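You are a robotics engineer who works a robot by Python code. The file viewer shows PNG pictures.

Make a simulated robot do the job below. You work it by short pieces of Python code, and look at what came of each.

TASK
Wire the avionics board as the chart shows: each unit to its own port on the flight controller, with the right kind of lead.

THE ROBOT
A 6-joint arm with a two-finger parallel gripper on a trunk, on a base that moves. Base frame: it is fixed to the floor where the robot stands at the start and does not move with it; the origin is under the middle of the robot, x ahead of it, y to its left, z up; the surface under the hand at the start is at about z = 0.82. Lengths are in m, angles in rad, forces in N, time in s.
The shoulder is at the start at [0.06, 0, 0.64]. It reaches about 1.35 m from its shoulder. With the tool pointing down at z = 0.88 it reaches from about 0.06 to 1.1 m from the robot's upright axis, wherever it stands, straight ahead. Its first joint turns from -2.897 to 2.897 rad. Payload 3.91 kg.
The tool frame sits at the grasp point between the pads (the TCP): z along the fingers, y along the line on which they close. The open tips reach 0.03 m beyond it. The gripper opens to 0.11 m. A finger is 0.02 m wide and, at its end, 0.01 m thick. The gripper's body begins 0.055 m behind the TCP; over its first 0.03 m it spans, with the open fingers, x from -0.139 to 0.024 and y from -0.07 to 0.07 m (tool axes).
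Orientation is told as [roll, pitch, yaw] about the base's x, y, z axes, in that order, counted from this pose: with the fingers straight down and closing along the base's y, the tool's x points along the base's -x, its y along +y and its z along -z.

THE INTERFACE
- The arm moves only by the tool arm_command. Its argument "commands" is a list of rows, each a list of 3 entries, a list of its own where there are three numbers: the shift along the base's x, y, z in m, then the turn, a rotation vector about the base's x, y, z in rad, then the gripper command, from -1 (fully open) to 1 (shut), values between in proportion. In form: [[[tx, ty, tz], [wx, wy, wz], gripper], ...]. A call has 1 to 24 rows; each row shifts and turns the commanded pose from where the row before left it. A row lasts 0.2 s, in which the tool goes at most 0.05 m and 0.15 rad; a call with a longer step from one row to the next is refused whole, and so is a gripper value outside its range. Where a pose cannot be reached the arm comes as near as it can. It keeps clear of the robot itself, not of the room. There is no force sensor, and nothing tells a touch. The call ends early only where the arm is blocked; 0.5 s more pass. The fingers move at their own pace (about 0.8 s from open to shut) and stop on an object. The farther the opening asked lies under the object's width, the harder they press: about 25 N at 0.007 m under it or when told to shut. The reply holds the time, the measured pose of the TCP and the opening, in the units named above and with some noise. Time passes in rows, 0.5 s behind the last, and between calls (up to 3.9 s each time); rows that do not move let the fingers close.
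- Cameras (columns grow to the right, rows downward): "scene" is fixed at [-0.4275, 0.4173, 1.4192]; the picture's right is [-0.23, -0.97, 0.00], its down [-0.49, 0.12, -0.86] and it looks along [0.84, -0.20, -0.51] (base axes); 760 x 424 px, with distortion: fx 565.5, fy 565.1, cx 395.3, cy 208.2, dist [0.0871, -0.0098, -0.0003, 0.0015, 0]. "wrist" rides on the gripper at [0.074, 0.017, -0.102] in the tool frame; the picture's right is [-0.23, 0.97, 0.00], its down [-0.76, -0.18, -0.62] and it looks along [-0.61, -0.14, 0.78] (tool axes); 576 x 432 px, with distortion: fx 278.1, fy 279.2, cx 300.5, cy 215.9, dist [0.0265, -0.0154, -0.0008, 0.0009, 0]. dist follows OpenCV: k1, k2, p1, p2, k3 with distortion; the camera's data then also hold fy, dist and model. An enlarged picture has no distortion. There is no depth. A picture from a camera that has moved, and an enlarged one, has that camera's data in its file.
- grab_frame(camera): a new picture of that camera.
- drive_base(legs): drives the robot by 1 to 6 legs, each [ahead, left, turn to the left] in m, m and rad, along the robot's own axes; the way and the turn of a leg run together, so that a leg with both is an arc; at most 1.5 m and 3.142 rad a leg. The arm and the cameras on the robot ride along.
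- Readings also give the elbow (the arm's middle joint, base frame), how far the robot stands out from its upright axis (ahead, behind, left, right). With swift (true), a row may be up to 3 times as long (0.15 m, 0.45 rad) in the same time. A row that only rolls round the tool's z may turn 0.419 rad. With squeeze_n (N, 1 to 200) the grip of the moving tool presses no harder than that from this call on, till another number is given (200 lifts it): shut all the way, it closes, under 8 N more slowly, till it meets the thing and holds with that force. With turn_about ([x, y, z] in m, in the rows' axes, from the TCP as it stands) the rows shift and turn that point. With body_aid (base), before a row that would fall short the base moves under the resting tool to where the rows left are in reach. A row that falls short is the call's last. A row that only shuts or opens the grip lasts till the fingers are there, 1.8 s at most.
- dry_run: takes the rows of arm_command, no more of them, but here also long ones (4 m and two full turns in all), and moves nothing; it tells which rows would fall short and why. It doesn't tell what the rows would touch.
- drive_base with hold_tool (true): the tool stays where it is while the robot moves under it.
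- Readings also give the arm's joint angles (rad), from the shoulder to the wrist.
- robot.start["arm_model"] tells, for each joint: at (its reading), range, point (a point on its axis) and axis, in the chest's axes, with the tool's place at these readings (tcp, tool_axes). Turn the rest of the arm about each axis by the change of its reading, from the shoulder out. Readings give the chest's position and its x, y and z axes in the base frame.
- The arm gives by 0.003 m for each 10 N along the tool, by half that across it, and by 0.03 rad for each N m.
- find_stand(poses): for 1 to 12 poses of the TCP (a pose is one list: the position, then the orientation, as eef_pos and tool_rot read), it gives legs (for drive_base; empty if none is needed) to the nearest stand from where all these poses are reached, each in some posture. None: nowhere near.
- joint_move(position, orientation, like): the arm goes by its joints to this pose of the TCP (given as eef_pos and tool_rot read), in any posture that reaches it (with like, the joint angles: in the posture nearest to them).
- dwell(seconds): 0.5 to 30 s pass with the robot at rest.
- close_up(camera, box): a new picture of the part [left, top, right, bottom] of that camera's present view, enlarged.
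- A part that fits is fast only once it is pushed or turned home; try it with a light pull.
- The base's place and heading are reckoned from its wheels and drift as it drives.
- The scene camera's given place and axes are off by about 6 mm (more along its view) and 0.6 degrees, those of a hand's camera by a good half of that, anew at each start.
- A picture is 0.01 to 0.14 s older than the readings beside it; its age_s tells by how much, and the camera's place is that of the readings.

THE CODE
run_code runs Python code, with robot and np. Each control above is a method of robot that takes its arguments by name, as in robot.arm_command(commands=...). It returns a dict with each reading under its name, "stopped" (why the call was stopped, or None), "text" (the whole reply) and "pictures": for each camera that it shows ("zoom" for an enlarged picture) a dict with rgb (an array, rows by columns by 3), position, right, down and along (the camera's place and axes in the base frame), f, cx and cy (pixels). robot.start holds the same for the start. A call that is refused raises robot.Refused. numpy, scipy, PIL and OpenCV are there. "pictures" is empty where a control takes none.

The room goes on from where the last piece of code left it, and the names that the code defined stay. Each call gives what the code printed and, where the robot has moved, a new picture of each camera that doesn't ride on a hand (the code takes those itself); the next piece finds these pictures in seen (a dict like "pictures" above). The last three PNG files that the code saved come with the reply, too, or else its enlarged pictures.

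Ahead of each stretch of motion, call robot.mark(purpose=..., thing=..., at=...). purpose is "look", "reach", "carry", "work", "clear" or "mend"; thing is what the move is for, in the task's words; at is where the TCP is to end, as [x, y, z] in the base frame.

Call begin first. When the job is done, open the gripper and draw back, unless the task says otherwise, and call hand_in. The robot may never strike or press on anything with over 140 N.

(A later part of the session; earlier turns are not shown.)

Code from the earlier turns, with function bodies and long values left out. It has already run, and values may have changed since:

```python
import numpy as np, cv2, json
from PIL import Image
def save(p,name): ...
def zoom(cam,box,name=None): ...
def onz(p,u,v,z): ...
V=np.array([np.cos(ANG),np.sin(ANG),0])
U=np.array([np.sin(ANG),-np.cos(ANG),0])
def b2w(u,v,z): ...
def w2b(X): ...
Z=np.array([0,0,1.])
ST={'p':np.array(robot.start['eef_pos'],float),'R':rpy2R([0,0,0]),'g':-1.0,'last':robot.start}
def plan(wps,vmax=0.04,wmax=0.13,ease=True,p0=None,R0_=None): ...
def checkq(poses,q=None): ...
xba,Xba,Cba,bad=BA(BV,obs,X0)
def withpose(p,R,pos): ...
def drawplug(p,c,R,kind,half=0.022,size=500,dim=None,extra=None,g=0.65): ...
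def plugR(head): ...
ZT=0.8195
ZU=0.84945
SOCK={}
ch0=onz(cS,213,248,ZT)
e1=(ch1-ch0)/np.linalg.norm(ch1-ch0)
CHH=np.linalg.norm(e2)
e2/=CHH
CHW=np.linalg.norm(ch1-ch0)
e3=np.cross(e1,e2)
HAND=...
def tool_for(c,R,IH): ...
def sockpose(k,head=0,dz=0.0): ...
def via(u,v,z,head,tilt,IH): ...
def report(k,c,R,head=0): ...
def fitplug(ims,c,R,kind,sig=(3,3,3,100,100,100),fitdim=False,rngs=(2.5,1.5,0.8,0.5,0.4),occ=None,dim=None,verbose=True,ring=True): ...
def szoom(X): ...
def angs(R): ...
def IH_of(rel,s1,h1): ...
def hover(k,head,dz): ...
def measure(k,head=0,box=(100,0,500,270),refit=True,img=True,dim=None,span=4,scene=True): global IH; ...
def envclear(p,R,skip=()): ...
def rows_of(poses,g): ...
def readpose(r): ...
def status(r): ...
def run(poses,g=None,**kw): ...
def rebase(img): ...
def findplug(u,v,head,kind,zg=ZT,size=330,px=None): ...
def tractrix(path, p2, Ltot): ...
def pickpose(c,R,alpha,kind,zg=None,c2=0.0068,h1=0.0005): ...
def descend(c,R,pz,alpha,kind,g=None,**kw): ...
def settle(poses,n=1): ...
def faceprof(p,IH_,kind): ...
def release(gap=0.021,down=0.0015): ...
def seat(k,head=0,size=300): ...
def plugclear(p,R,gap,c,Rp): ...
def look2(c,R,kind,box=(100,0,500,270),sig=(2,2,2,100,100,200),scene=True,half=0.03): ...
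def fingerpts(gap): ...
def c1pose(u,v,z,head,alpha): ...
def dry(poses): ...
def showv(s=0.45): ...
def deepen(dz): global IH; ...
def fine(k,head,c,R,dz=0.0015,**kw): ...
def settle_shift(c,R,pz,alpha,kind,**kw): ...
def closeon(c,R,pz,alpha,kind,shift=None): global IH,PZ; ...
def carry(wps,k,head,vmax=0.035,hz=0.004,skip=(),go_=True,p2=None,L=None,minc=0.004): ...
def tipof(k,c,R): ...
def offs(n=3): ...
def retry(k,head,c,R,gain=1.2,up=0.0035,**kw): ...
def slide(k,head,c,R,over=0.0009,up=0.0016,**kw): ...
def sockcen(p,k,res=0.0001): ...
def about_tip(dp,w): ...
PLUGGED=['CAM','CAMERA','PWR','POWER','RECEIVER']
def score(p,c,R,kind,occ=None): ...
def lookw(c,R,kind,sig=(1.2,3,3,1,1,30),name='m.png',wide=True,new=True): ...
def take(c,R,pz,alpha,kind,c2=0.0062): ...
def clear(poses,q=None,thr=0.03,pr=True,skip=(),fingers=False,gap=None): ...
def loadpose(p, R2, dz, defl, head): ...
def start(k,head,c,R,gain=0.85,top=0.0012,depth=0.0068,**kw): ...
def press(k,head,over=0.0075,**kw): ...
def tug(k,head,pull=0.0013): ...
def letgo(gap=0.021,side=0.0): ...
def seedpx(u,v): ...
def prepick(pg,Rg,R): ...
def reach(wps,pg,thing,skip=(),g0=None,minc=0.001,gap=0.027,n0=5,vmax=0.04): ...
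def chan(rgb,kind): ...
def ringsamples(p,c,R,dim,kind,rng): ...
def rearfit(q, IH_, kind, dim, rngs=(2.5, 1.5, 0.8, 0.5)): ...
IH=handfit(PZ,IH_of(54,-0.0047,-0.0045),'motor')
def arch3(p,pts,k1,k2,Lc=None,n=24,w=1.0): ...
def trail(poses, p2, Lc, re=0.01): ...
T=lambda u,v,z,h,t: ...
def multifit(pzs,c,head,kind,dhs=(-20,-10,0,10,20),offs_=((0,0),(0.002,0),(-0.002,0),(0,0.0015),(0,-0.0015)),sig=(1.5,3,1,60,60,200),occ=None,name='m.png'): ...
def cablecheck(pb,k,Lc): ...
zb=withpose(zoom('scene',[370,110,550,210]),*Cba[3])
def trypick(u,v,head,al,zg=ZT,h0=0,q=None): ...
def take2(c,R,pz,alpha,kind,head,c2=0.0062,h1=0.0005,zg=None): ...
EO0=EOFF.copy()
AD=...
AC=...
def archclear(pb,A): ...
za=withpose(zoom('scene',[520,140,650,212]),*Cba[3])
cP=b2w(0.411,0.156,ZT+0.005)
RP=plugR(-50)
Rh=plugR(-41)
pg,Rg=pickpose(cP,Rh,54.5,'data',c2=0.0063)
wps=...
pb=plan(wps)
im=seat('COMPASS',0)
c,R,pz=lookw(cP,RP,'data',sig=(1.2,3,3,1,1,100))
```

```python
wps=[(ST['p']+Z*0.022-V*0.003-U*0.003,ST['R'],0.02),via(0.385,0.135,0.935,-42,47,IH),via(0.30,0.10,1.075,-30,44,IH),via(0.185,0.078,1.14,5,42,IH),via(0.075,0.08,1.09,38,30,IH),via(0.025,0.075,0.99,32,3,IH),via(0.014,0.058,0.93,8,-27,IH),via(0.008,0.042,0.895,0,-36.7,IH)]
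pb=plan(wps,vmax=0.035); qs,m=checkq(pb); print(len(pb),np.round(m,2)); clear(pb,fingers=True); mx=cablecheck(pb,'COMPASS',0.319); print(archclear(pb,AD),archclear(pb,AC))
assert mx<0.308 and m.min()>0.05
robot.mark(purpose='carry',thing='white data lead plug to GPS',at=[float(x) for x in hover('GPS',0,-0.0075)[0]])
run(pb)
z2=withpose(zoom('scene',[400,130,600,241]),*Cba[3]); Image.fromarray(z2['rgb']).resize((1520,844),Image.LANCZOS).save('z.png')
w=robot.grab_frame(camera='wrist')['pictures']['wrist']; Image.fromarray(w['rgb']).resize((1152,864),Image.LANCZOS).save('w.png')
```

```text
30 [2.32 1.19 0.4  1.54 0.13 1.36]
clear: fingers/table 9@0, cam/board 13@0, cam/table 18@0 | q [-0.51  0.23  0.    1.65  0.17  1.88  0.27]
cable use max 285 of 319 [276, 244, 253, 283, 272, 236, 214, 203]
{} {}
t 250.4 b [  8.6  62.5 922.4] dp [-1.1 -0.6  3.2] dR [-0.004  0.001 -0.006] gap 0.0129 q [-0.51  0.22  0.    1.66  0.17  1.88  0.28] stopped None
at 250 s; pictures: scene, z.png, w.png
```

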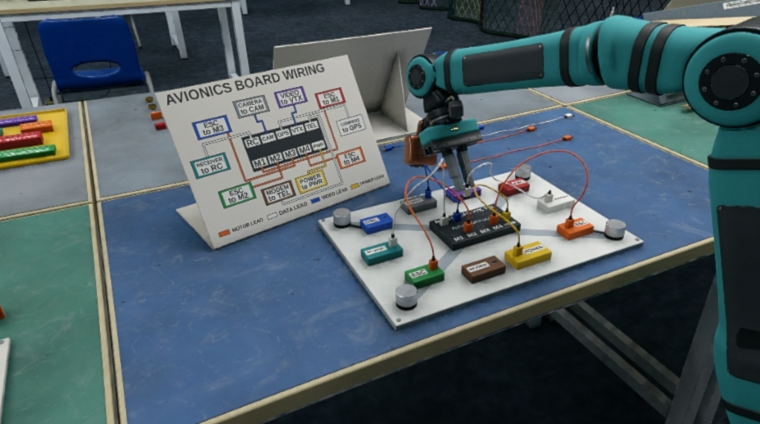

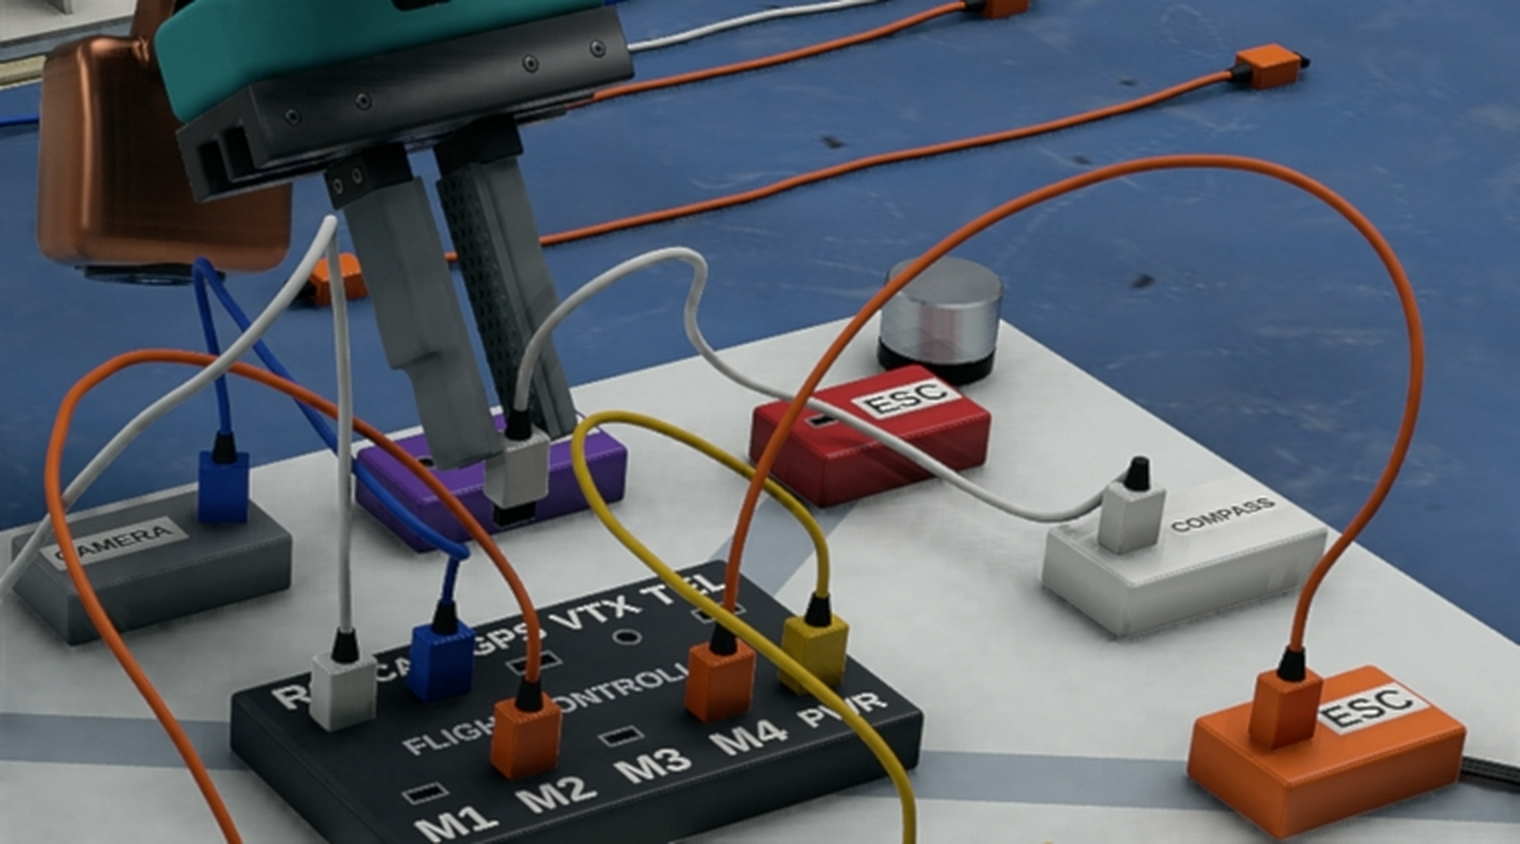

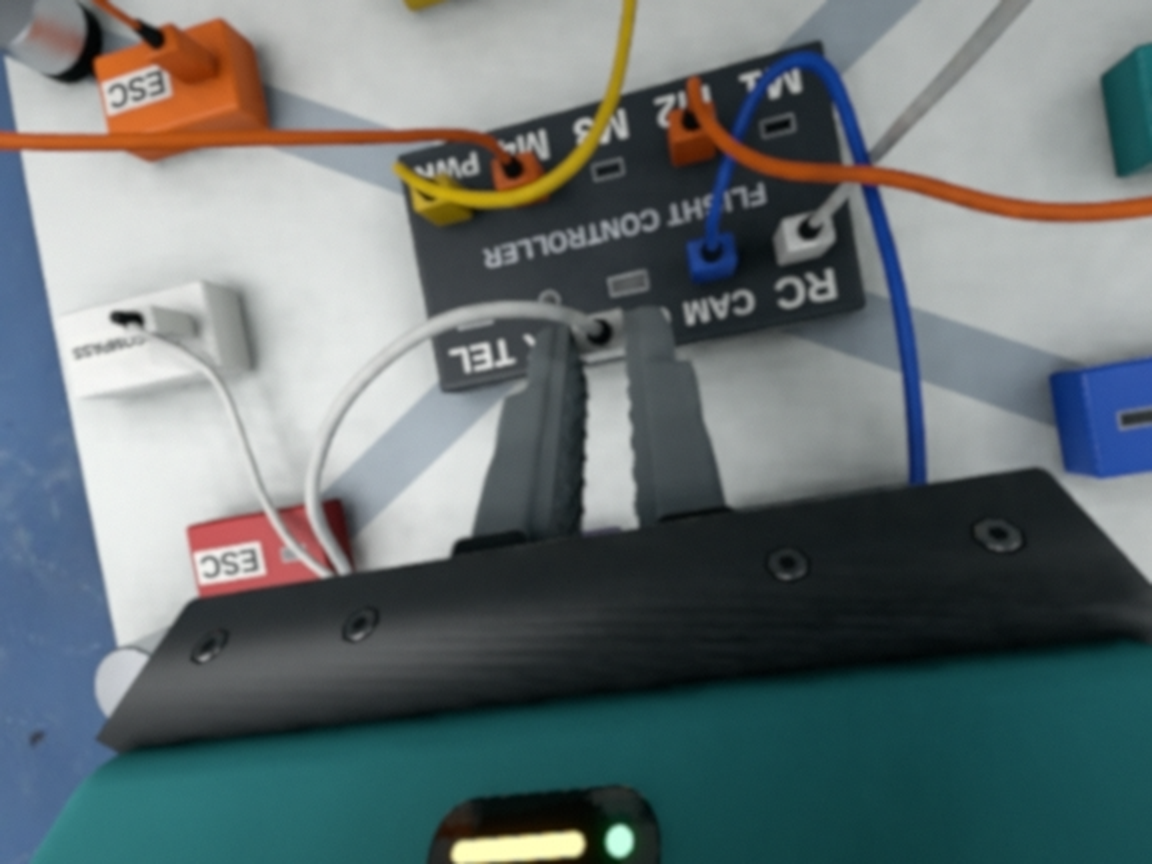

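```python
EOFF=U*0.0012+V*0.001+Z*0.002
pb=carry([],'GPS',0,minc=0.002,vmax=0.02)
c,R=measure('GPS',0); offs(1)
```

```text
4 [2.33 1.67 0.83 2.68 0.14 2.71]
clear: fingers/plug_CAM 4@3, fingers/FC 13@3, copper/board 20@3, copper/CAMERA 21@3, copper/VIDEO 22@3, copper/plug_CAMERA 24@3 | q [-0.53  0.2   0.    1.73  0.18  1.82  0.28]
seated: copper/board 11, copper/VIDEO 16
t 251.6 b [  5.1  37.6 895.4] dp [-1.4 -3.7  3.3] dR [-0.004 -0.001 -0.001] gap 0.0129 q [-0.53  0.2   0.    1.73  0.18  1.82  0.29] stopped None
loc n 77 med 0.055 inl 0.91 dx [ 1.04 -0.42  0.48  0.13  0.32  3.82] sd [0.1  0.11 0.13 1.78 1.85 0.57]
ring n 30 med 0.04 dr -0.06 rel cands [(np.float64(52.7), 2.31), (np.float64(54.3), 0.07), (np.float64(49.4), 0.03), (np.float64(55.5), 0.03)]
C1 in plug axes (mm) [-6.1  -0.34 -4.13] tilt 52.7 y-axis [-0.  1.  0.]
tip-socket (u,v,z) mm [1.22 0.57 4.63] rot err mrad (u,v,z) [ 9. -3.  3.]
 off [2.48 1.46 2.63] [-1.4 -2.5  2.9]
at 252 s; pictures: scene, m.png
```

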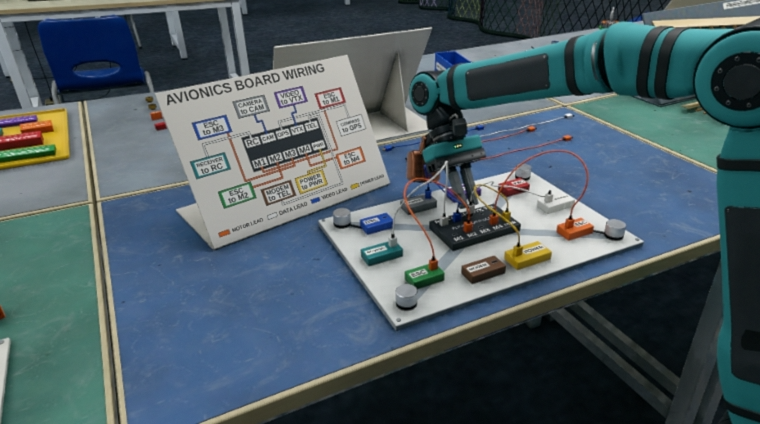

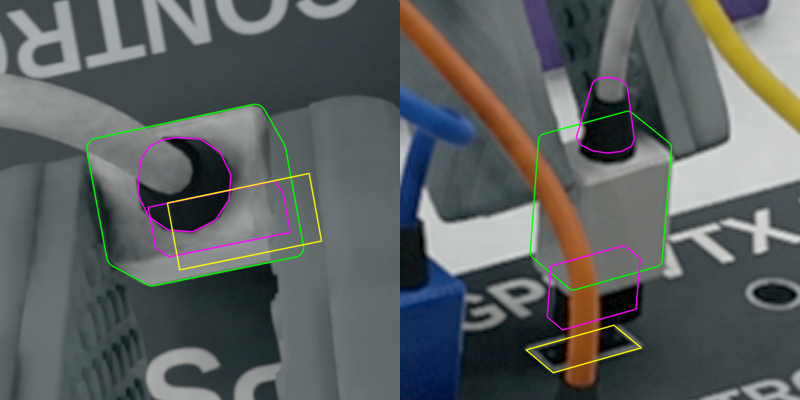

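```python
c,R=deepen(0.0013); report('GPS',c,R,0)
c,R=start('GPS',0,c,R,gain=0.9)
if tipof('GPS',c,R)[2]<-1.5: c,R=press('GPS',0,over=0.0085)
```

```text
tip-socket (u,v,z) mm [1.37 0.37 3.36] rot err mrad (u,v,z) [ 9. -3.  3.]
t 253.4 b [  0.7  39.1 888.1] dp [0.2 0.1 6.2] dR [ 0.    -0.001 -0.006] gap 0.0129 q [-0.53  0.2   0.    1.74  0.18  1.8   0.29] stopped None
loc n 79 med 0.058 inl 0.91 dx [ 0.61 -1.21 -0.36 -0.54  0.03  4.06] sd [0.08 0.09 0.12 1.69 1.76 0.56]
ring n 31 med 0.05 dr -0.03 rel cands [(np.float64(52.2), 2.88), (np.float64(54.0), 0.05), (np.float64(49.1), 0.05), (np.float64(56.5), 0.03)]
C1 in plug axes (mm) [-7.41 -0.18 -3.92] tilt 52.2 y-axis [-0.  1. -0.]
tip-socket (u,v,z) mm [-0.78  0.17 -4.96] rot err mrad (u,v,z) [22.  2. -4.]
 off [1.55 1.99 4.44] [ 2.6  0.  -1.4]
t 254.5 b [  1.1  37.5 883.4] dp [-0.2 -0.3 10.5] dR [-0.003  0.012 -0.006] gap 0.013 q [-0.53  0.2   0.    1.75  0.19  1.8   0.29] stopped None
loc n 77 med 0.052 inl 0.90 dx [ 1.25 -1.18  0.68 -1.16  0.63  4.13] sd [0.07 0.08 0.12 1.67 1.75 0.55]
ring n 30 med 0.04 dr 0.02 rel cands [(np.float64(51.4), 0.42), (np.float64(48.7), 0.23), (np.float64(49.6), 0.2), (np.float64(49.4), 0.19)]
C1 in plug axes (mm) [-7.41  0.06 -3.83] tilt 51.4 y-axis [-0.  1. -0.]
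tip-socket (u,v,z) mm [-0.23 -0.77 -9.27] rot err mrad (u,v,z) [31.  2. -4.]
 off [1.85 1.62 9.45] [-12.5   0.1  -1.3]
at 254 s; pictures: scene, m.png
```

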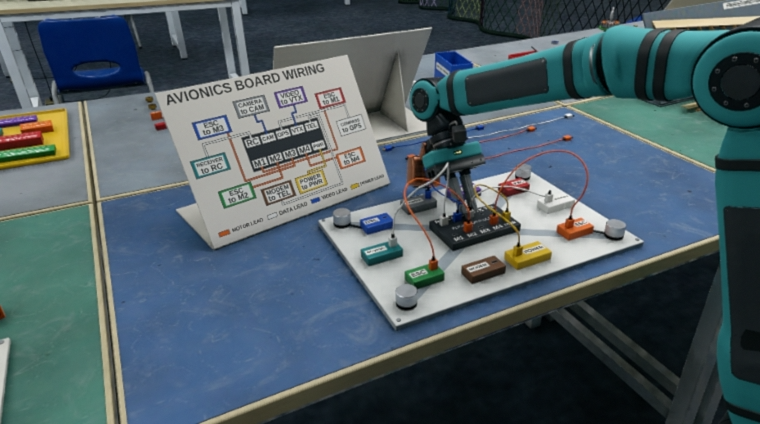

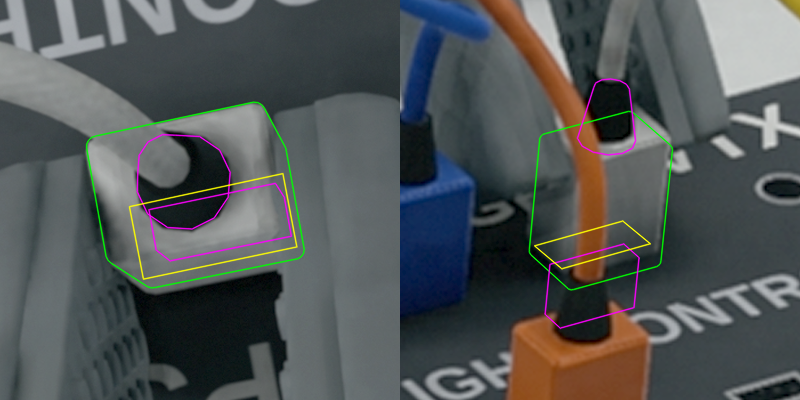

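```python
c,R=tug('GPS',0)
PLUGGED.append('GPS'); letgo(0.0185,side=-0.0008)
cs,Rs=sockpose('GPS',0); zs=szoom(cs); Image.fromarray(drawplug(zs,cs,Rs,'data',half=0.022,size=500)).save('m.png')
z2=withpose(zoom('scene',[400,110,600,221]),*Cba[3]); Image.fromarray(z2['rgb']).resize((1520,844),Image.LANCZOS).save('z.png')
w=robot.grab_frame(camera='wrist')['pictures']['wrist']; save(w,'w.png')
```

```text
t 255.1 b [  0.8  39.  882.3] dp [-1.2 -0.3  1.8] dR [-0.002  0.003 -0.005] gap 0.0128 q [-0.53  0.21  0.    1.75  0.19  1.81  0.29] stopped None
loc n 77 med 0.046 inl 0.90 dx [ 0.44 -1.32 -0.39  0.48 -0.77  4.62] sd [0.07 0.08 0.12 1.63 1.71 0.56]
C1 in plug axes (mm) [-7.41  0.06 -3.83] tilt 51.4 y-axis [-0.  1.  0.]
tip-socket (u,v,z) mm [-0.23 -0.7  -9.37] rot err mrad (u,v,z) [18.  1. -3.]
rose -0.09
 off [1.85 0.06 1.18] [-3.  -1.8 -0.6]
t 256.4 b [  2.5  38.2 880.6] dp [-1.5 -1.3  1.3] dR [ 0.    -0.002 -0.005] gap 0.0189 q [-0.53  0.2   0.    1.75  0.19  1.8   0.29] stopped None
at 256 s; pictures: scene, m.png, z.png, w.png
```

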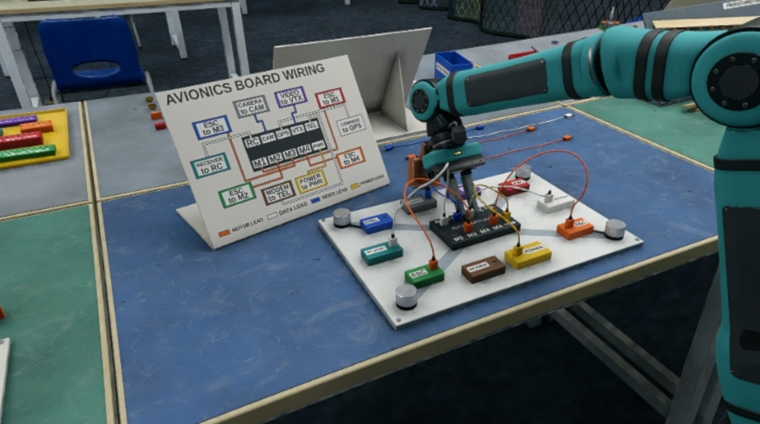

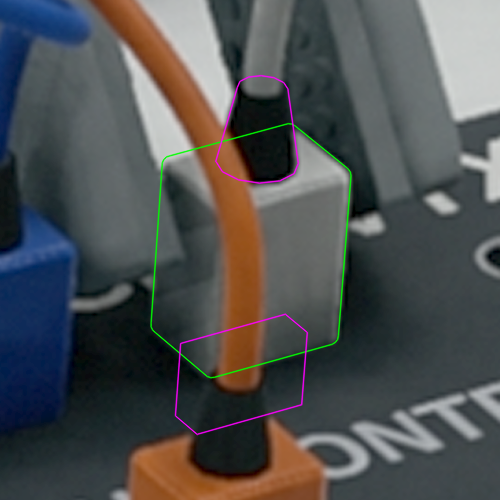

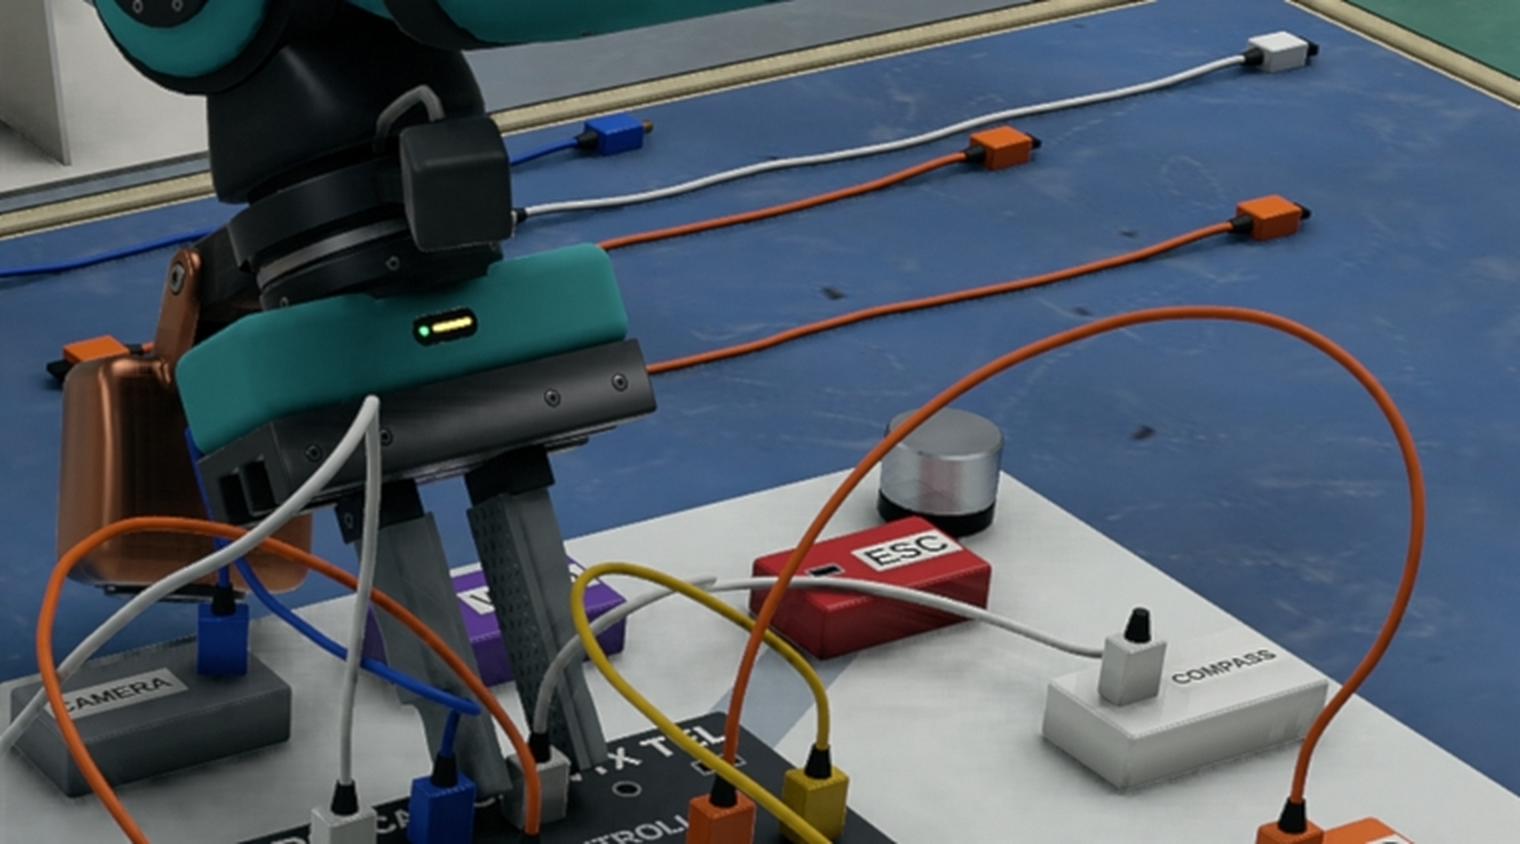

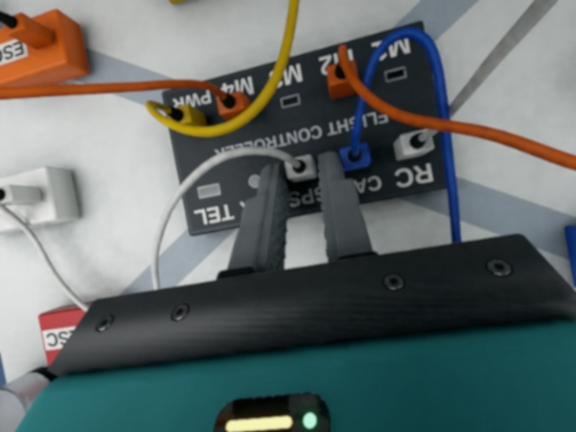

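```python
c0=onz(zb,628/2,477/2,ZT+0.005); cB,RB_,_=fitplug([zb],c0,plugR(90),'motor',sig=(8,8,0.01,1,1,300),rngs=(4,3,2,1,0.6,0.4)); print(np.round(w2b(cB)*1e3,1),angs(RB_))
c0=onz(zb,355/2,400/2,ZT+0.005); cA_,RA_,_=fitplug([zb],c0,plugR(90),'motor',sig=(8,8,0.01,1,1,300),rngs=(4,3,2,1,0.6,0.4)); print(np.round(w2b(cA_)*1e3,1),angs(RA_))
Image.fromarray(np.hstack([drawplug(zb,cB,RB_,'motor',size=300),drawplug(zb,cA_,RA_,'motor',size=300)])).save('m.png')
for rel in (48,50,52,54):
    print(rel,[ (k,h,envclear(*tool_for(*sockpose(k,h),IH_of(rel,-0.0058,-0.0046)))) for k,h in (('blue',180),('M3',180),('M1',180),('red',0))])
pg,Rg=pickpose(cB,RB_,55,'motor',c2=0.0063); print(envclear(pg,Rg))
print(np.round(w2b(ch0)*1e3),CHW,CHH,np.round(np.array([U,V,Z])@np.stack([e1,e2,e3],1),2))
```

```text
fit n [70] [0] med 0.121 inl 0.76 dx [ 2.53 -0.84 -0.    0.06 -0.01 66.73] sd [ 0.09  0.14  0.01  1.    1.   29.11] dr 0.00 
[100.8 278.6 824.5] [93.8 -0.   0. ]
fit n [84] [0] med 0.110 inl 0.61 dx [ 0.36 -0.   -0.    0.1  -0.05 30.46] sd [ 0.1   0.11  0.01  1.    1.   23.32] dr 0.00 
[ 58.2 358.5 824.5] [91.7 -0.   0. ]
48 [('blue', 180, 'copper/board -6, copper/plug_green 0'), ('M3', 180, 'copper/board -2, copper/POWER 3'), ('M1', 180, 'copper/board -2, copper/MODEM 5'), ('red', 0, 'copper/table 6, body/motor3 47')]
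50 [('blue', 180, 'copper/board -0, copper/plug_green 4'), ('M3', 180, 'copper/board 1, copper/POWER 4'), ('M1', 180, 'copper/board 1, copper/MODEM 6'), ('red', 0, 'copper/table 12, body/motor3 49')]
52 [('blue', 180, 'copper/board 6, copper/green 6'), ('M3', 180, 'copper/POWER 6, copper/board 7'), ('M1', 180, 'copper/board 7, copper/MODEM 7'), ('red', 0, 'copper/table 18, body/motor3 51')]
54 [('blue', 180, 'copper/green 8, copper/plug_green 9'), ('M3', 180, 'copper/POWER 9, copper/board 13'), ('M1', 180, 'copper/MODEM 10, copper/board 12'), ('red', 0, 'copper/table 23, body/motor3 53')]
cam/table 8, body/table 37
[-459.  187.  820.] 0.42557866690018054 0.3005557676200162 [[ 0.98 -0.1   0.18]
 [ 0.21  0.48 -0.85]
 [-0.    0.87  0.5 ]]
at 256 s; pictures: m.png
```

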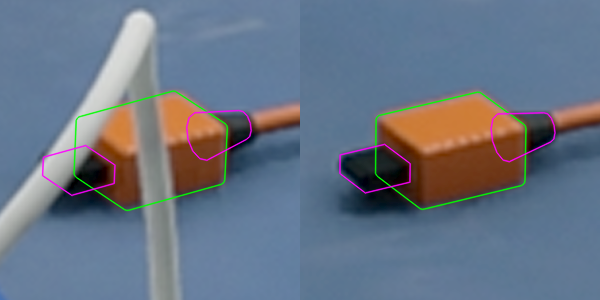

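```python
EOFF=U*0.0015+V*0.0005+Z*0.0012; cP,RP=cB,plugR(92)
pg,Rg=pickpose(cP,RP,55,'motor',c2=0.0063)
wps=[(ST['p']-ST['R'][:,2]*0.045,ST['R'],0.02),T(0.018,0.115,0.985,8,-28),T(0.075,0.2,0.995,45,8),T(0.125,0.262,0.935,80,42)]+prepick(pg,Rg,RP)
r=reach(wps,pg,'orange motor lead for the blue ESC',skip=('plug_GPS',),n0=6)
im=seat('GPS',0)
c,R,pz=lookw(cP,RP,'motor')
z2=withpose(zoom('scene',[365,135,585,260]),*Cba[3]); Image.fromarray(z2['rgb']).resize((1520,844),Image.LANCZOS).save('z.png'); Image.fromarray(im).save('z2.png')
```

```text
24 [2.34 1.63 0.84 1.91 0.1  0.99]
clear: fingers/plug_CAM 1@0, fingers/FC 8@0, fingers/table 15@23, copper/board 16@0, copper/VIDEO 22@0, cam/table 22@23 | q [-0.12  0.4   0.    1.6   0.96  1.44 -2.01]
t 261.8 b [128.9 276.5 863.3] dp [-2.6 -0.3  3.1] dR [-0.002  0.004 -0.003] gap 0.0268 q [-0.12  0.39  0.    1.61  0.96  1.44 -2.01] stopped None
GPS face height -0.10 [-0.04  0.  ]
scores [np.int64(109), np.int64(109), np.int64(109), np.int64(105), np.int64(36), np.int64(61), np.int64(33), np.int64(18), np.int64(32)] plug [100.6 278.8 824.8] [89.4 -0.  -0. ]
C1 in plug axes (mm) [-9.28  1.9  14.03] tilt 54.8 y-axis [-0.046  0.999  0.003]
at 262 s; pictures: scene, m.png, z.png, z2.png
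```

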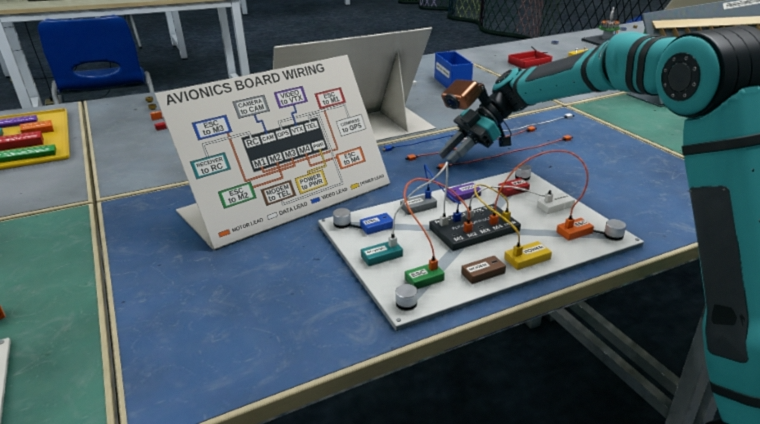

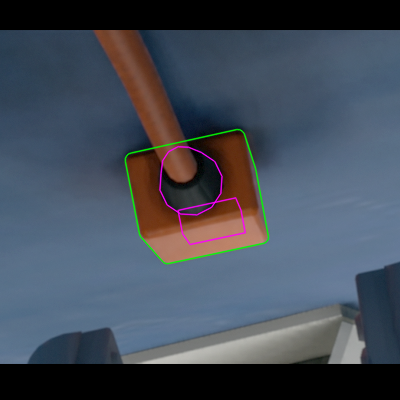

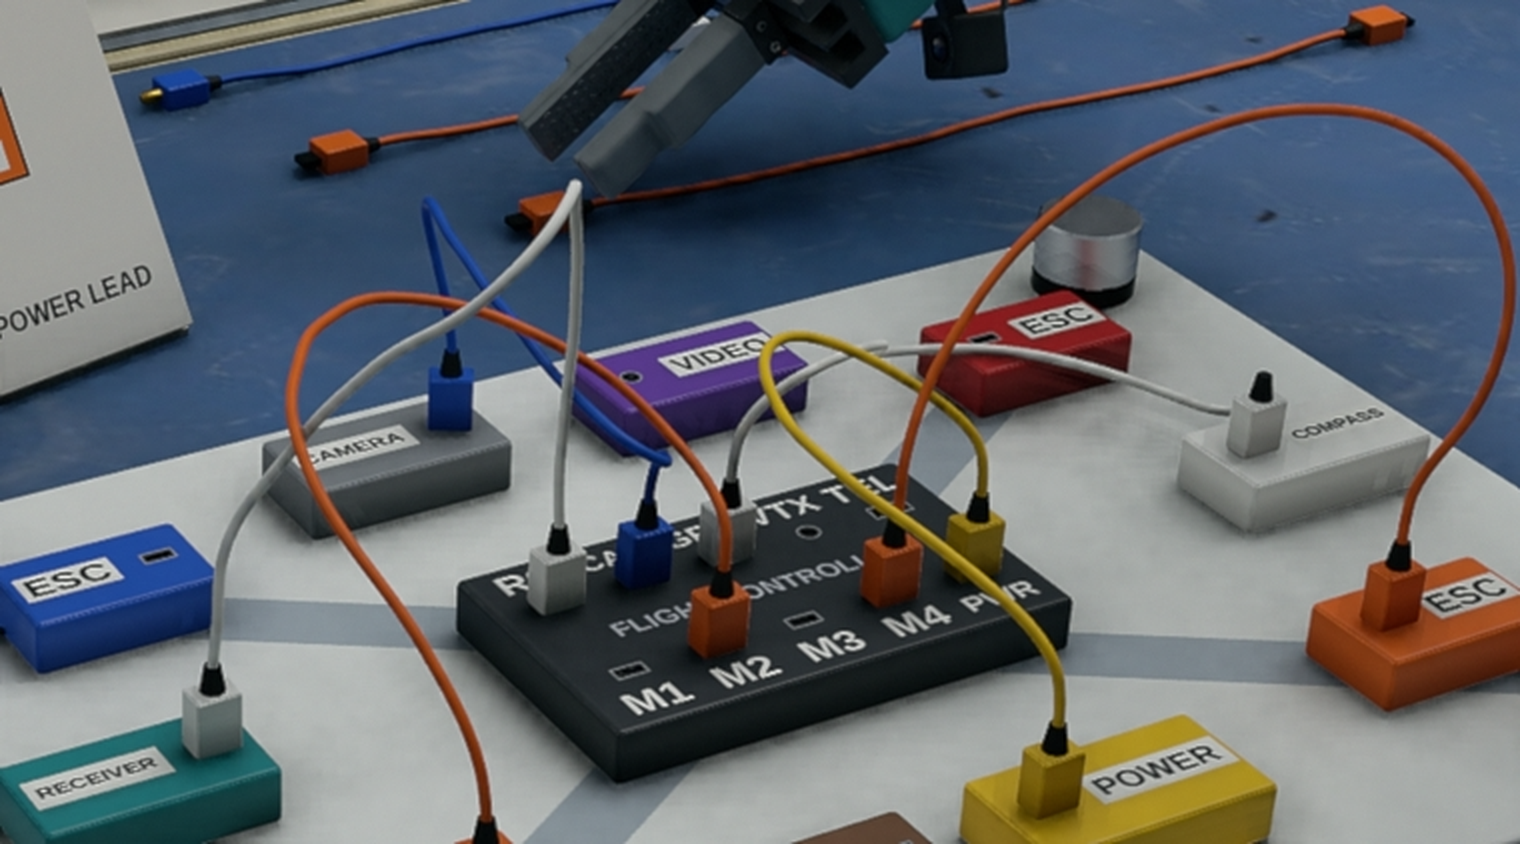

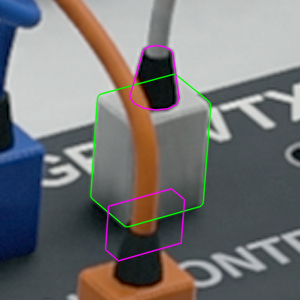

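```python
take(c,R,pz,55,'motor'); print(IH[0]*1e3)
wps=[(ST['p']+Z*0.022,ST['R'],0.02),via(0.075,0.268,0.905,97,47,IH),via(-0.02,0.238,0.955,130,25,IH),via(-0.11,0.222,0.96,168,-3,IH),via(-0.148,0.222,0.925,180,-30,IH),via(-0.147,0.19,0.905,180,-36,IH),via(-0.145,0.12,0.897,180,-36,IH)]
pb=carry(wps,'blue',180,go_=False,minc=0.002); tr=trail(pb,(0.475,0.275),0.343)
```

```text
t 262.6 b [125.8 278.1 845.9] dp [-1.9 -0.9  4.1] dR [ 0.005  0.006 -0.   ] gap 0.0268 q [-0.12  0.39  0.    1.64  0.98  1.39 -2.02] stopped None
scores [np.int64(111), np.int64(115), np.int64(111), np.int64(110), np.int64(111)] plug [101.3 278.1 824. ] [89.2 -0.  -0. ]
C1 in plug axes (mm) [-5.1  -0.53 -3.27] tilt 55.3 y-axis [-0.004  1.     0.002]
shift [-0.5 -0.3 -1.2]
t 263.5 b [126.  278.6 845.2] dp [-1.4 -0.9  4.6] dR [0.01  0.005 0.001] gap 0.013 q [-0.12  0.4   0.    1.64  0.99  1.4  -2.02] stopped None
ring n 30 med 0.04 dr 0.02 rel cands [(np.float64(51.2), 1.31), (np.float64(53.3), 0.83), (np.float64(47.7), 0.29), (np.float64(48.1), 0.29)]
C1 in plug axes (mm) [-5.69 -0.05 -5.18] tilt 51.2 y-axis [-0.  1. -0.]
[ 2.39439836  0.05280681 31.19117312]
26 [1.96 1.46 0.58 1.88 0.31 0.48]
clear: fingers/table 7@0, copper/plug_green 10@25, copper/green 10@25, fingers/blue 12@25, cam/table 13@0, copper/board 14@25 | q [-0.9   0.    0.    1.99 -0.65  0.7  -2.06]
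seated: copper/board 3, copper/plug_green 5
plug2 [[475, 275], [458, 275], [412, 274], [362, 273], [316, 271], [277, 268], [240, 266], [208, 263], [185, 261], [175, 261], [175, 261], [158, 254], [154, 252]] end [154. 252.] 
slack [3, -4, -5, -5, -4, -4, -4, -3, -2, -1, 0, -2, 2] cable clear (np.float64(0.0206), 'plug_CAMERA', array([154., 252.]))
at 264 s; pictures: scene, m.png
```

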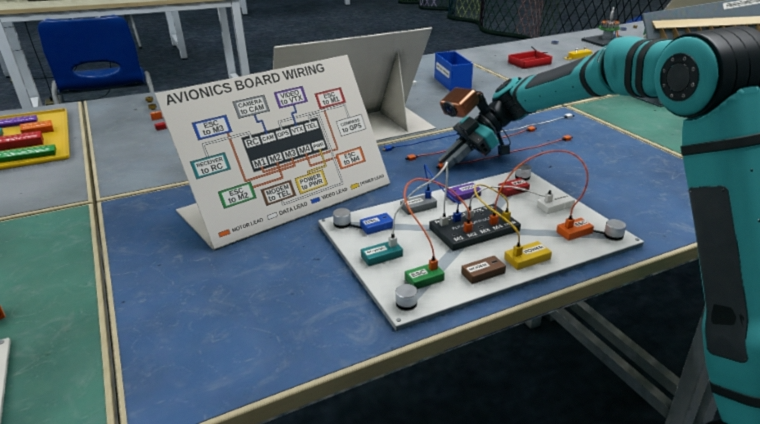

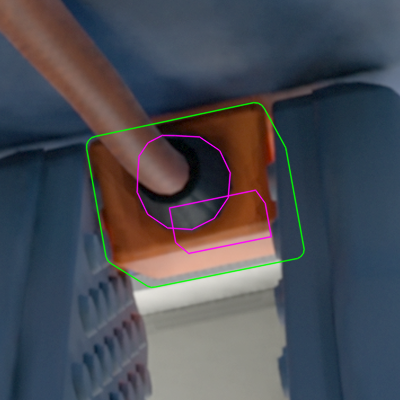

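```python
def setrel(rel):
    global IH
    rc=IH[0]-IH[1][:,0]*0.009; R2=IH_of(rel,0,0)[1]; IH=(rc+R2[:,0]*0.009,R2)
setrel(53.5); EOFF=U*0.002-V*0.0015+Z*0.0018
wps=[(ST['p']+Z*0.022,ST['R'],0.02),via(0.075,0.268,0.905,97,47,IH),via(-0.02,0.238,0.955,130,25,IH),via(-0.11,0.222,0.96,168,-3,IH),via(-0.146,0.222,0.925,180,-30,IH),via(-0.145,0.19,0.905,180,-36.5,IH),via(-0.144,0.12,0.899,180,-36.5,IH)]
pb=plan(wps,vmax=0.035); qs,m=checkq(pb); res=clear(pb,fingers=True); assert m.min()>0.05
robot.mark(purpose='carry',thing='orange motor lead plug to the blue ESC',at=[float(x) for x in hover('blue',180,-0.0075)[0]])
run(pb)
z2=withpose(zoom('scene',[330,140,550,262]),*Cba[3]); Image.fromarray(z2['rgb']).resize((1520,844),Image.LANCZOS).save('z.png')
w=robot.grab_frame(camera='wrist')['pictures']['wrist']; save(w,'w.png')
```

```text
clear: fingers/table 7@0, cam/table 13@0, copper/plug_RECEIVER 21@20 | q [-0.86  0.02  0.    1.89 -0.53  0.76 -2.21]
t 268.7 b [-144.5   98.1  926.8] dp [-1.1  0.1  4.1] dR [-0.004  0.007 -0.007] gap 0.0129 q [-0.86  0.02  0.    1.89 -0.52  0.78 -2.21] stopped None
at 269 s; pictures: scene, z.png, w.png
```

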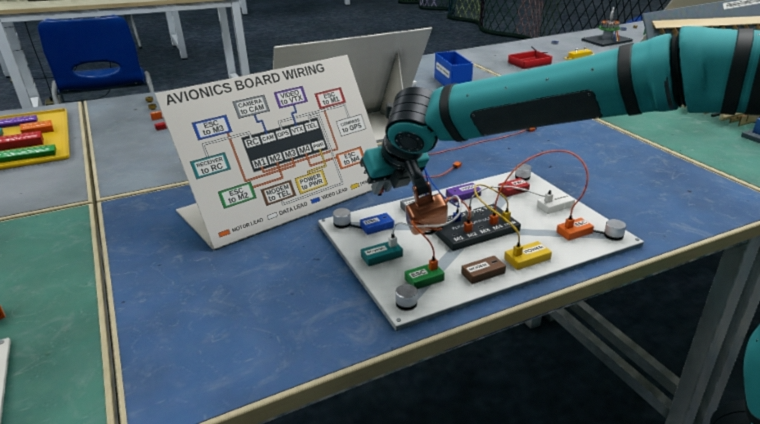

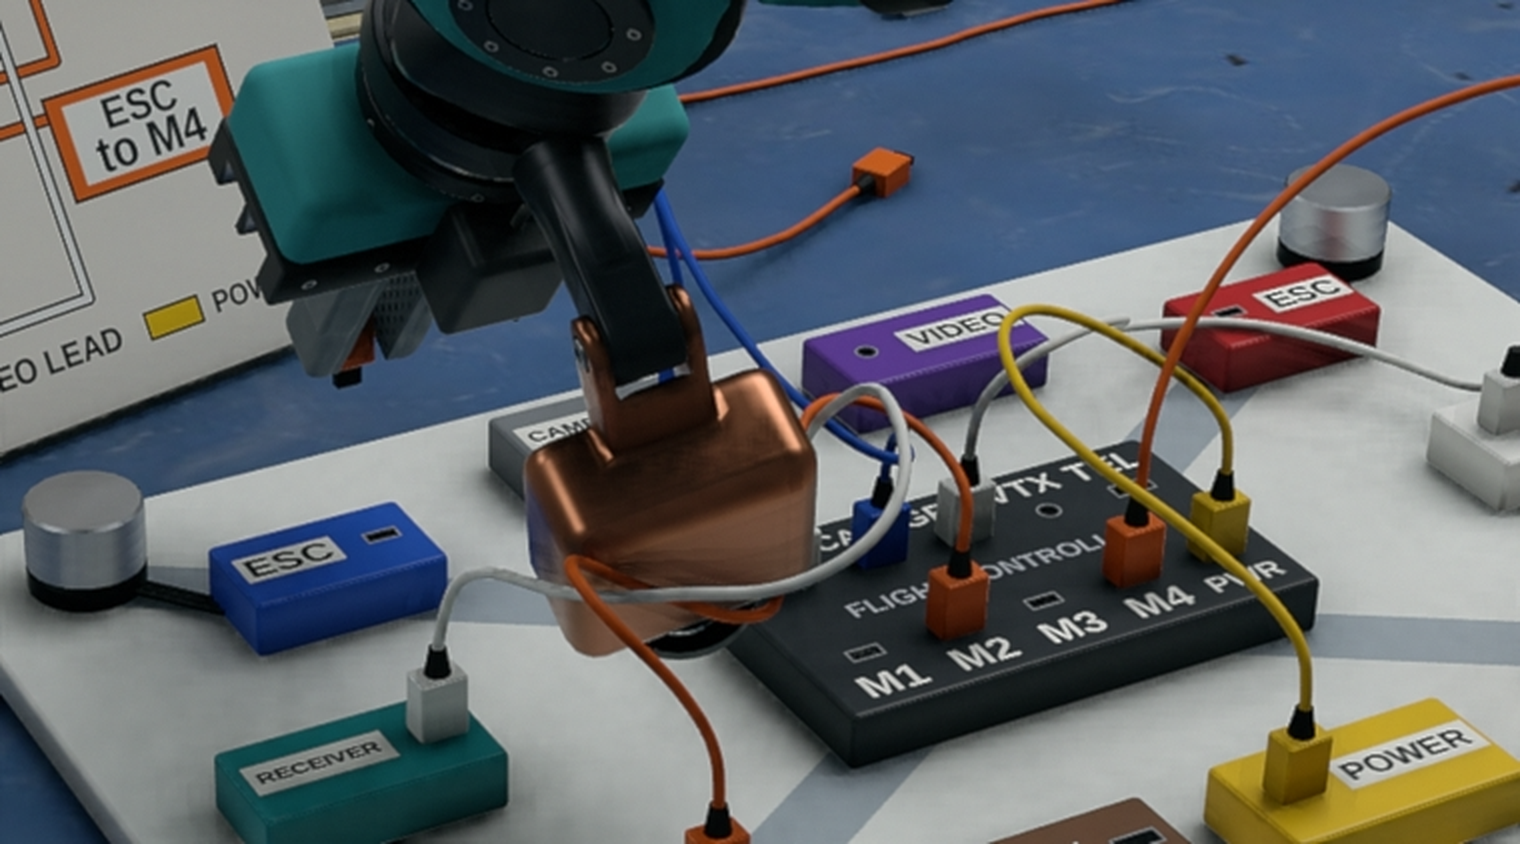

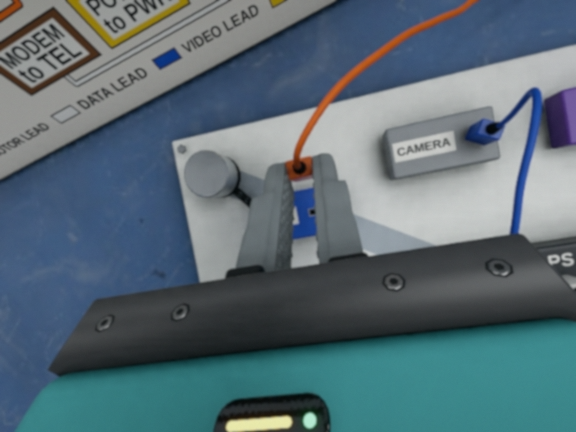

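```python
from scipy.spatial import ConvexHull
def wrap(p,R,A,B,zs_=np.arange(0.84,0.99,0.01)):
    H=w2b(p+HAND['copper']@R.T); print('copper extents',np.round(H.min(0)*1e3),np.round(H.max(0)*1e3)); out=[]
    for z in zs_:
        S=H[abs(H[:,2]-z)<0.005][:,:2]
        if len(S)<3: continue
        P=np.vstack([A[:2],B[:2],S]); h=ConvexHull(P); L=h.area-np.linalg.norm(A[:2]-B[:2]); out.append((int(z*1e3),int(S[:,1].min()*1e3),int(np.hypot(L,2*(z-A[2]))*1e3)))
    print(out)
A_=np.r_[SOCK['RECEIVER'][:2],ZU+0.022]; B_=np.r_[SOCK['RC'][:2],ZU+0.022]
wrap(*readpose(ST['last']),A_,B_); wrap(*tool_for(*sockpose('blue',180),IH),A_,B_)
zs=szoom(b2w(-0.13,-0.04,0.9)); Image.fromarray(zs['rgb']).resize((1520,844),Image.LANCZOS).save('z.png')
```

```text
copper extents [-170.  -73.  887.] [-95. -10. 965.]
[(890, -46, 179), (900, -51, 203), (910, -55, 219), (920, -60, 233), (930, -65, 251), (940, -70, 267), (950, -73, 269), (960, -60, 257)]
copper extents [-169.  -98.  841.] [-95. -34. 919.]
[(840, -67, 216), (850, -74, 240), (860, -78, 246), (870, -83, 256), (880, -87, 263), (890, -92, 276), (900, -97, 275), (910, -91, 260), (920, -72, 226)]
at 269 s; pictures: z.png
```

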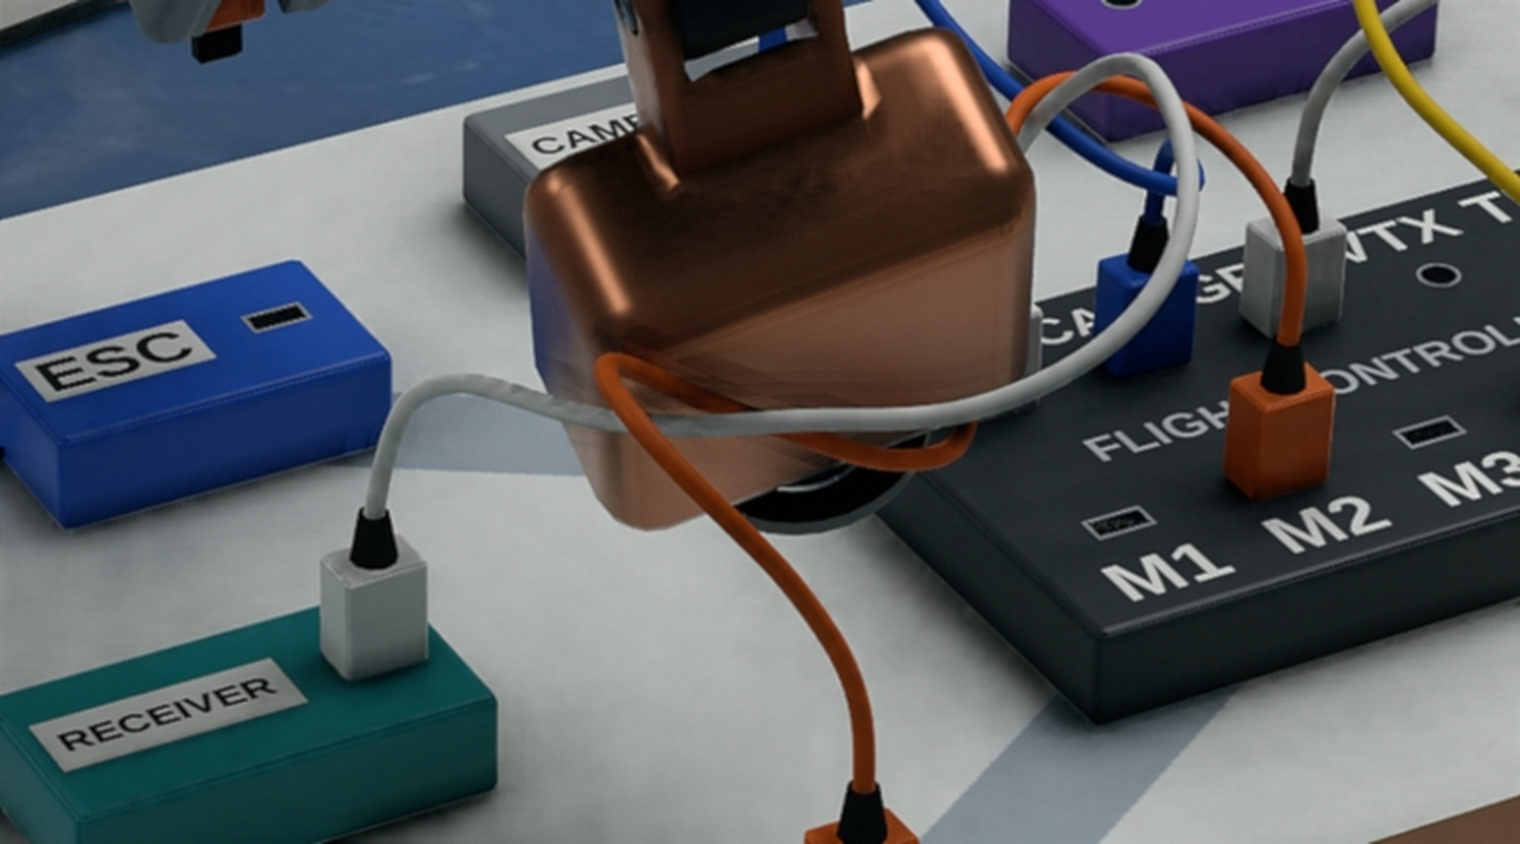

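```python
pb=carry([],'blue',180,minc=0.002,vmax=0.02)
c,R=measure('blue',180); offs(1)
zs=szoom(b2w(-0.13,-0.04,0.88)); Image.fromarray(zs['rgb']).save('z.png')
```

```text
4 [1.97 1.47 0.6  2.28 1.25 0.82]
clear: fingers/blue 12@3, copper/green 13@3, copper/plug_green 14@3, copper/board 19@3, copper/RECEIVER 23@3 | q [-0.89  0.01  0.    1.97 -0.58  0.72 -2.12]
seated: copper/green 8, copper/plug_green 9
t 269.9 b [-145.5   72.8  895.1] dp [-2.  -1.6  3.3] dR [-0.004  0.009 -0.004] gap 0.0129 q [-0.89  0.    0.    1.96 -0.57  0.74 -2.13] stopped None
loc n 26 med 0.029 inl 0.96 dx [-2.41  0.68  0.81 -1.12  0.28  4.14] sd [0.15 0.19 0.2  2.69 2.89 0.87]
ring n 31 med 0.05 dr -0.04 rel cands [(np.float64(52.8), 1.29), (np.float64(51.3), 0.29), (np.float64(50.0), 0.24), (np.float64(55.0), 0.09)]
C1 in plug axes (mm) [-5.53 -0.09 -4.93] tilt 52.8 y-axis [-0.  1. -0.]
tip-socket (u,v,z) mm [-0.1  -1.75  3.73] rot err mrad (u,v,z) [-22.  -4.  -1.]
 off [ 1.85 -3.06  1.45] [-9.5 -4.2 -1.2]
at 270 s; pictures: scene, m.png, z.png
```

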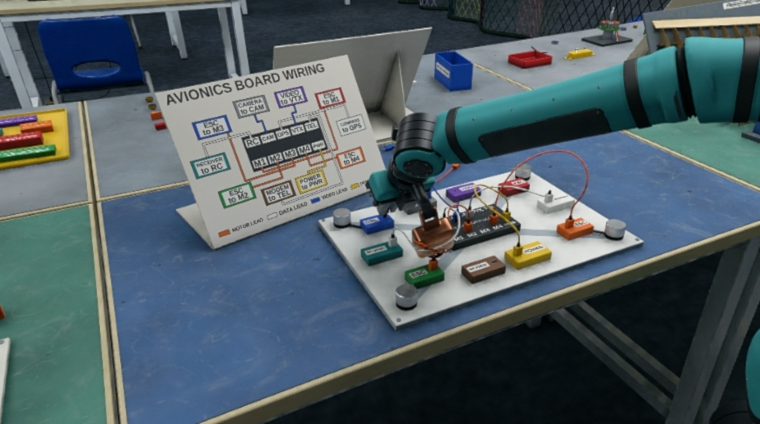

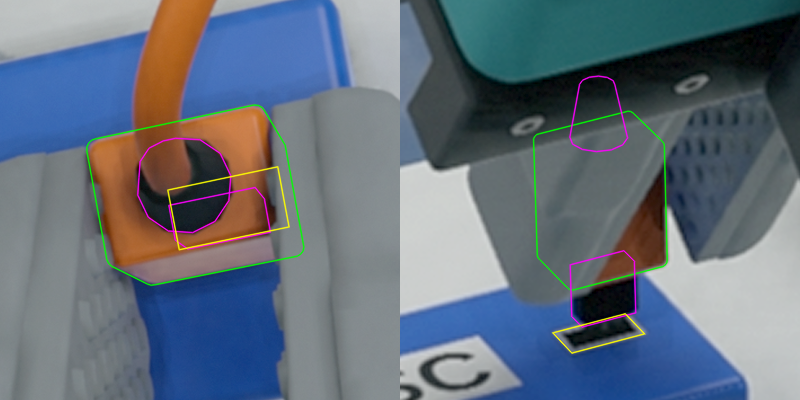

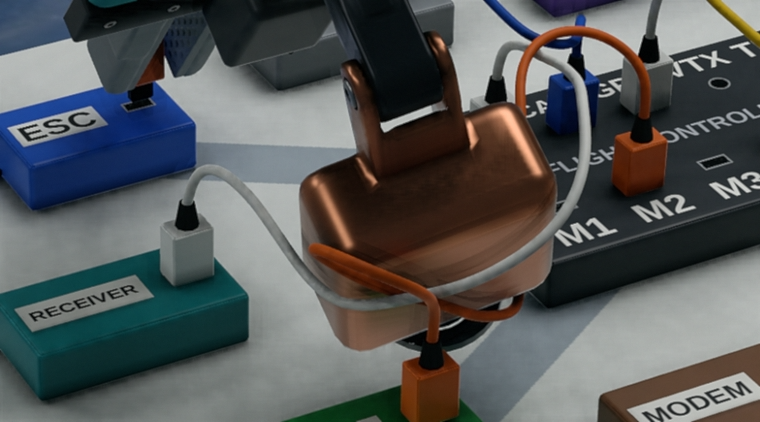

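```python
c,R=start('blue',180,c,R,gain=0.95)
if tipof('blue',c,R)[2]<-1.5: c,R=press('blue',180,over=0.008)
zs=szoom(b2w(-0.13,-0.04,0.88)); Image.fromarray(zs['rgb']).save('z.png')
```

```text
t 271.2 b [-146.    73.2  888.5] dp [-3.6 -1.2  7.5] dR [-0.     0.005 -0.006] gap 0.0129 q [-0.89  0.01  0.    1.98 -0.6   0.71 -2.1 ] stopped None
loc n 26 med 0.041 inl 1.00 dx [-1.85  0.09 -0.2  -0.19  0.03  2.69] sd [0.13 0.18 0.19 2.68 2.93 0.88]
ring n 31 med 0.05 dr -0.05 rel cands [(np.float64(52.3), 1.49), (np.float64(55.1), 0.19), (np.float64(54.9), 0.19), (np.float64(49.1), 0.18)]
C1 in plug axes (mm) [-5.57 -0.1  -4.93] tilt 52.3 y-axis [-0.  1.  0.]
tip-socket (u,v,z) mm [-0.04 -0.07 -3.26] rot err mrad (u,v,z) [-11.   2.  -1.]
 off [ 1.82 -3.52  5.03] [-2.3 -1.9 -2.5]
t 272.2 b [-144.7   74.9  883.7] dp [-2.6 -2.2 11.3] dR [ 0.002 -0.002 -0.006] gap 0.0129 q [-0.89  0.01  0.    1.99 -0.6   0.7  -2.1 ] stopped None
loc n 27 med 0.041 inl 1.00 dx [-1.14 -0.71 -0.53  0.02  0.07  3.27] sd [0.11 0.16 0.19 2.66 2.93 0.87]
ring n 30 med 0.04 dr -0.06 rel cands [(np.float64(51.6), 0.98), (np.float64(55.6), 0.22), (np.float64(54.7), 0.19)]
C1 in plug axes (mm) [-5.63 -0.09 -4.95] tilt 51.6 y-axis [-0.  1.  0.]
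tip-socket (u,v,z) mm [-0.12 -0.   -7.83] rot err mrad (u,v,z) [-26.   3.   1.]
 off [ 1.74 -3.82  9.29] [ 4.3 -1.  -0.8]
at 272 s; pictures: scene, m.png, z.png
```

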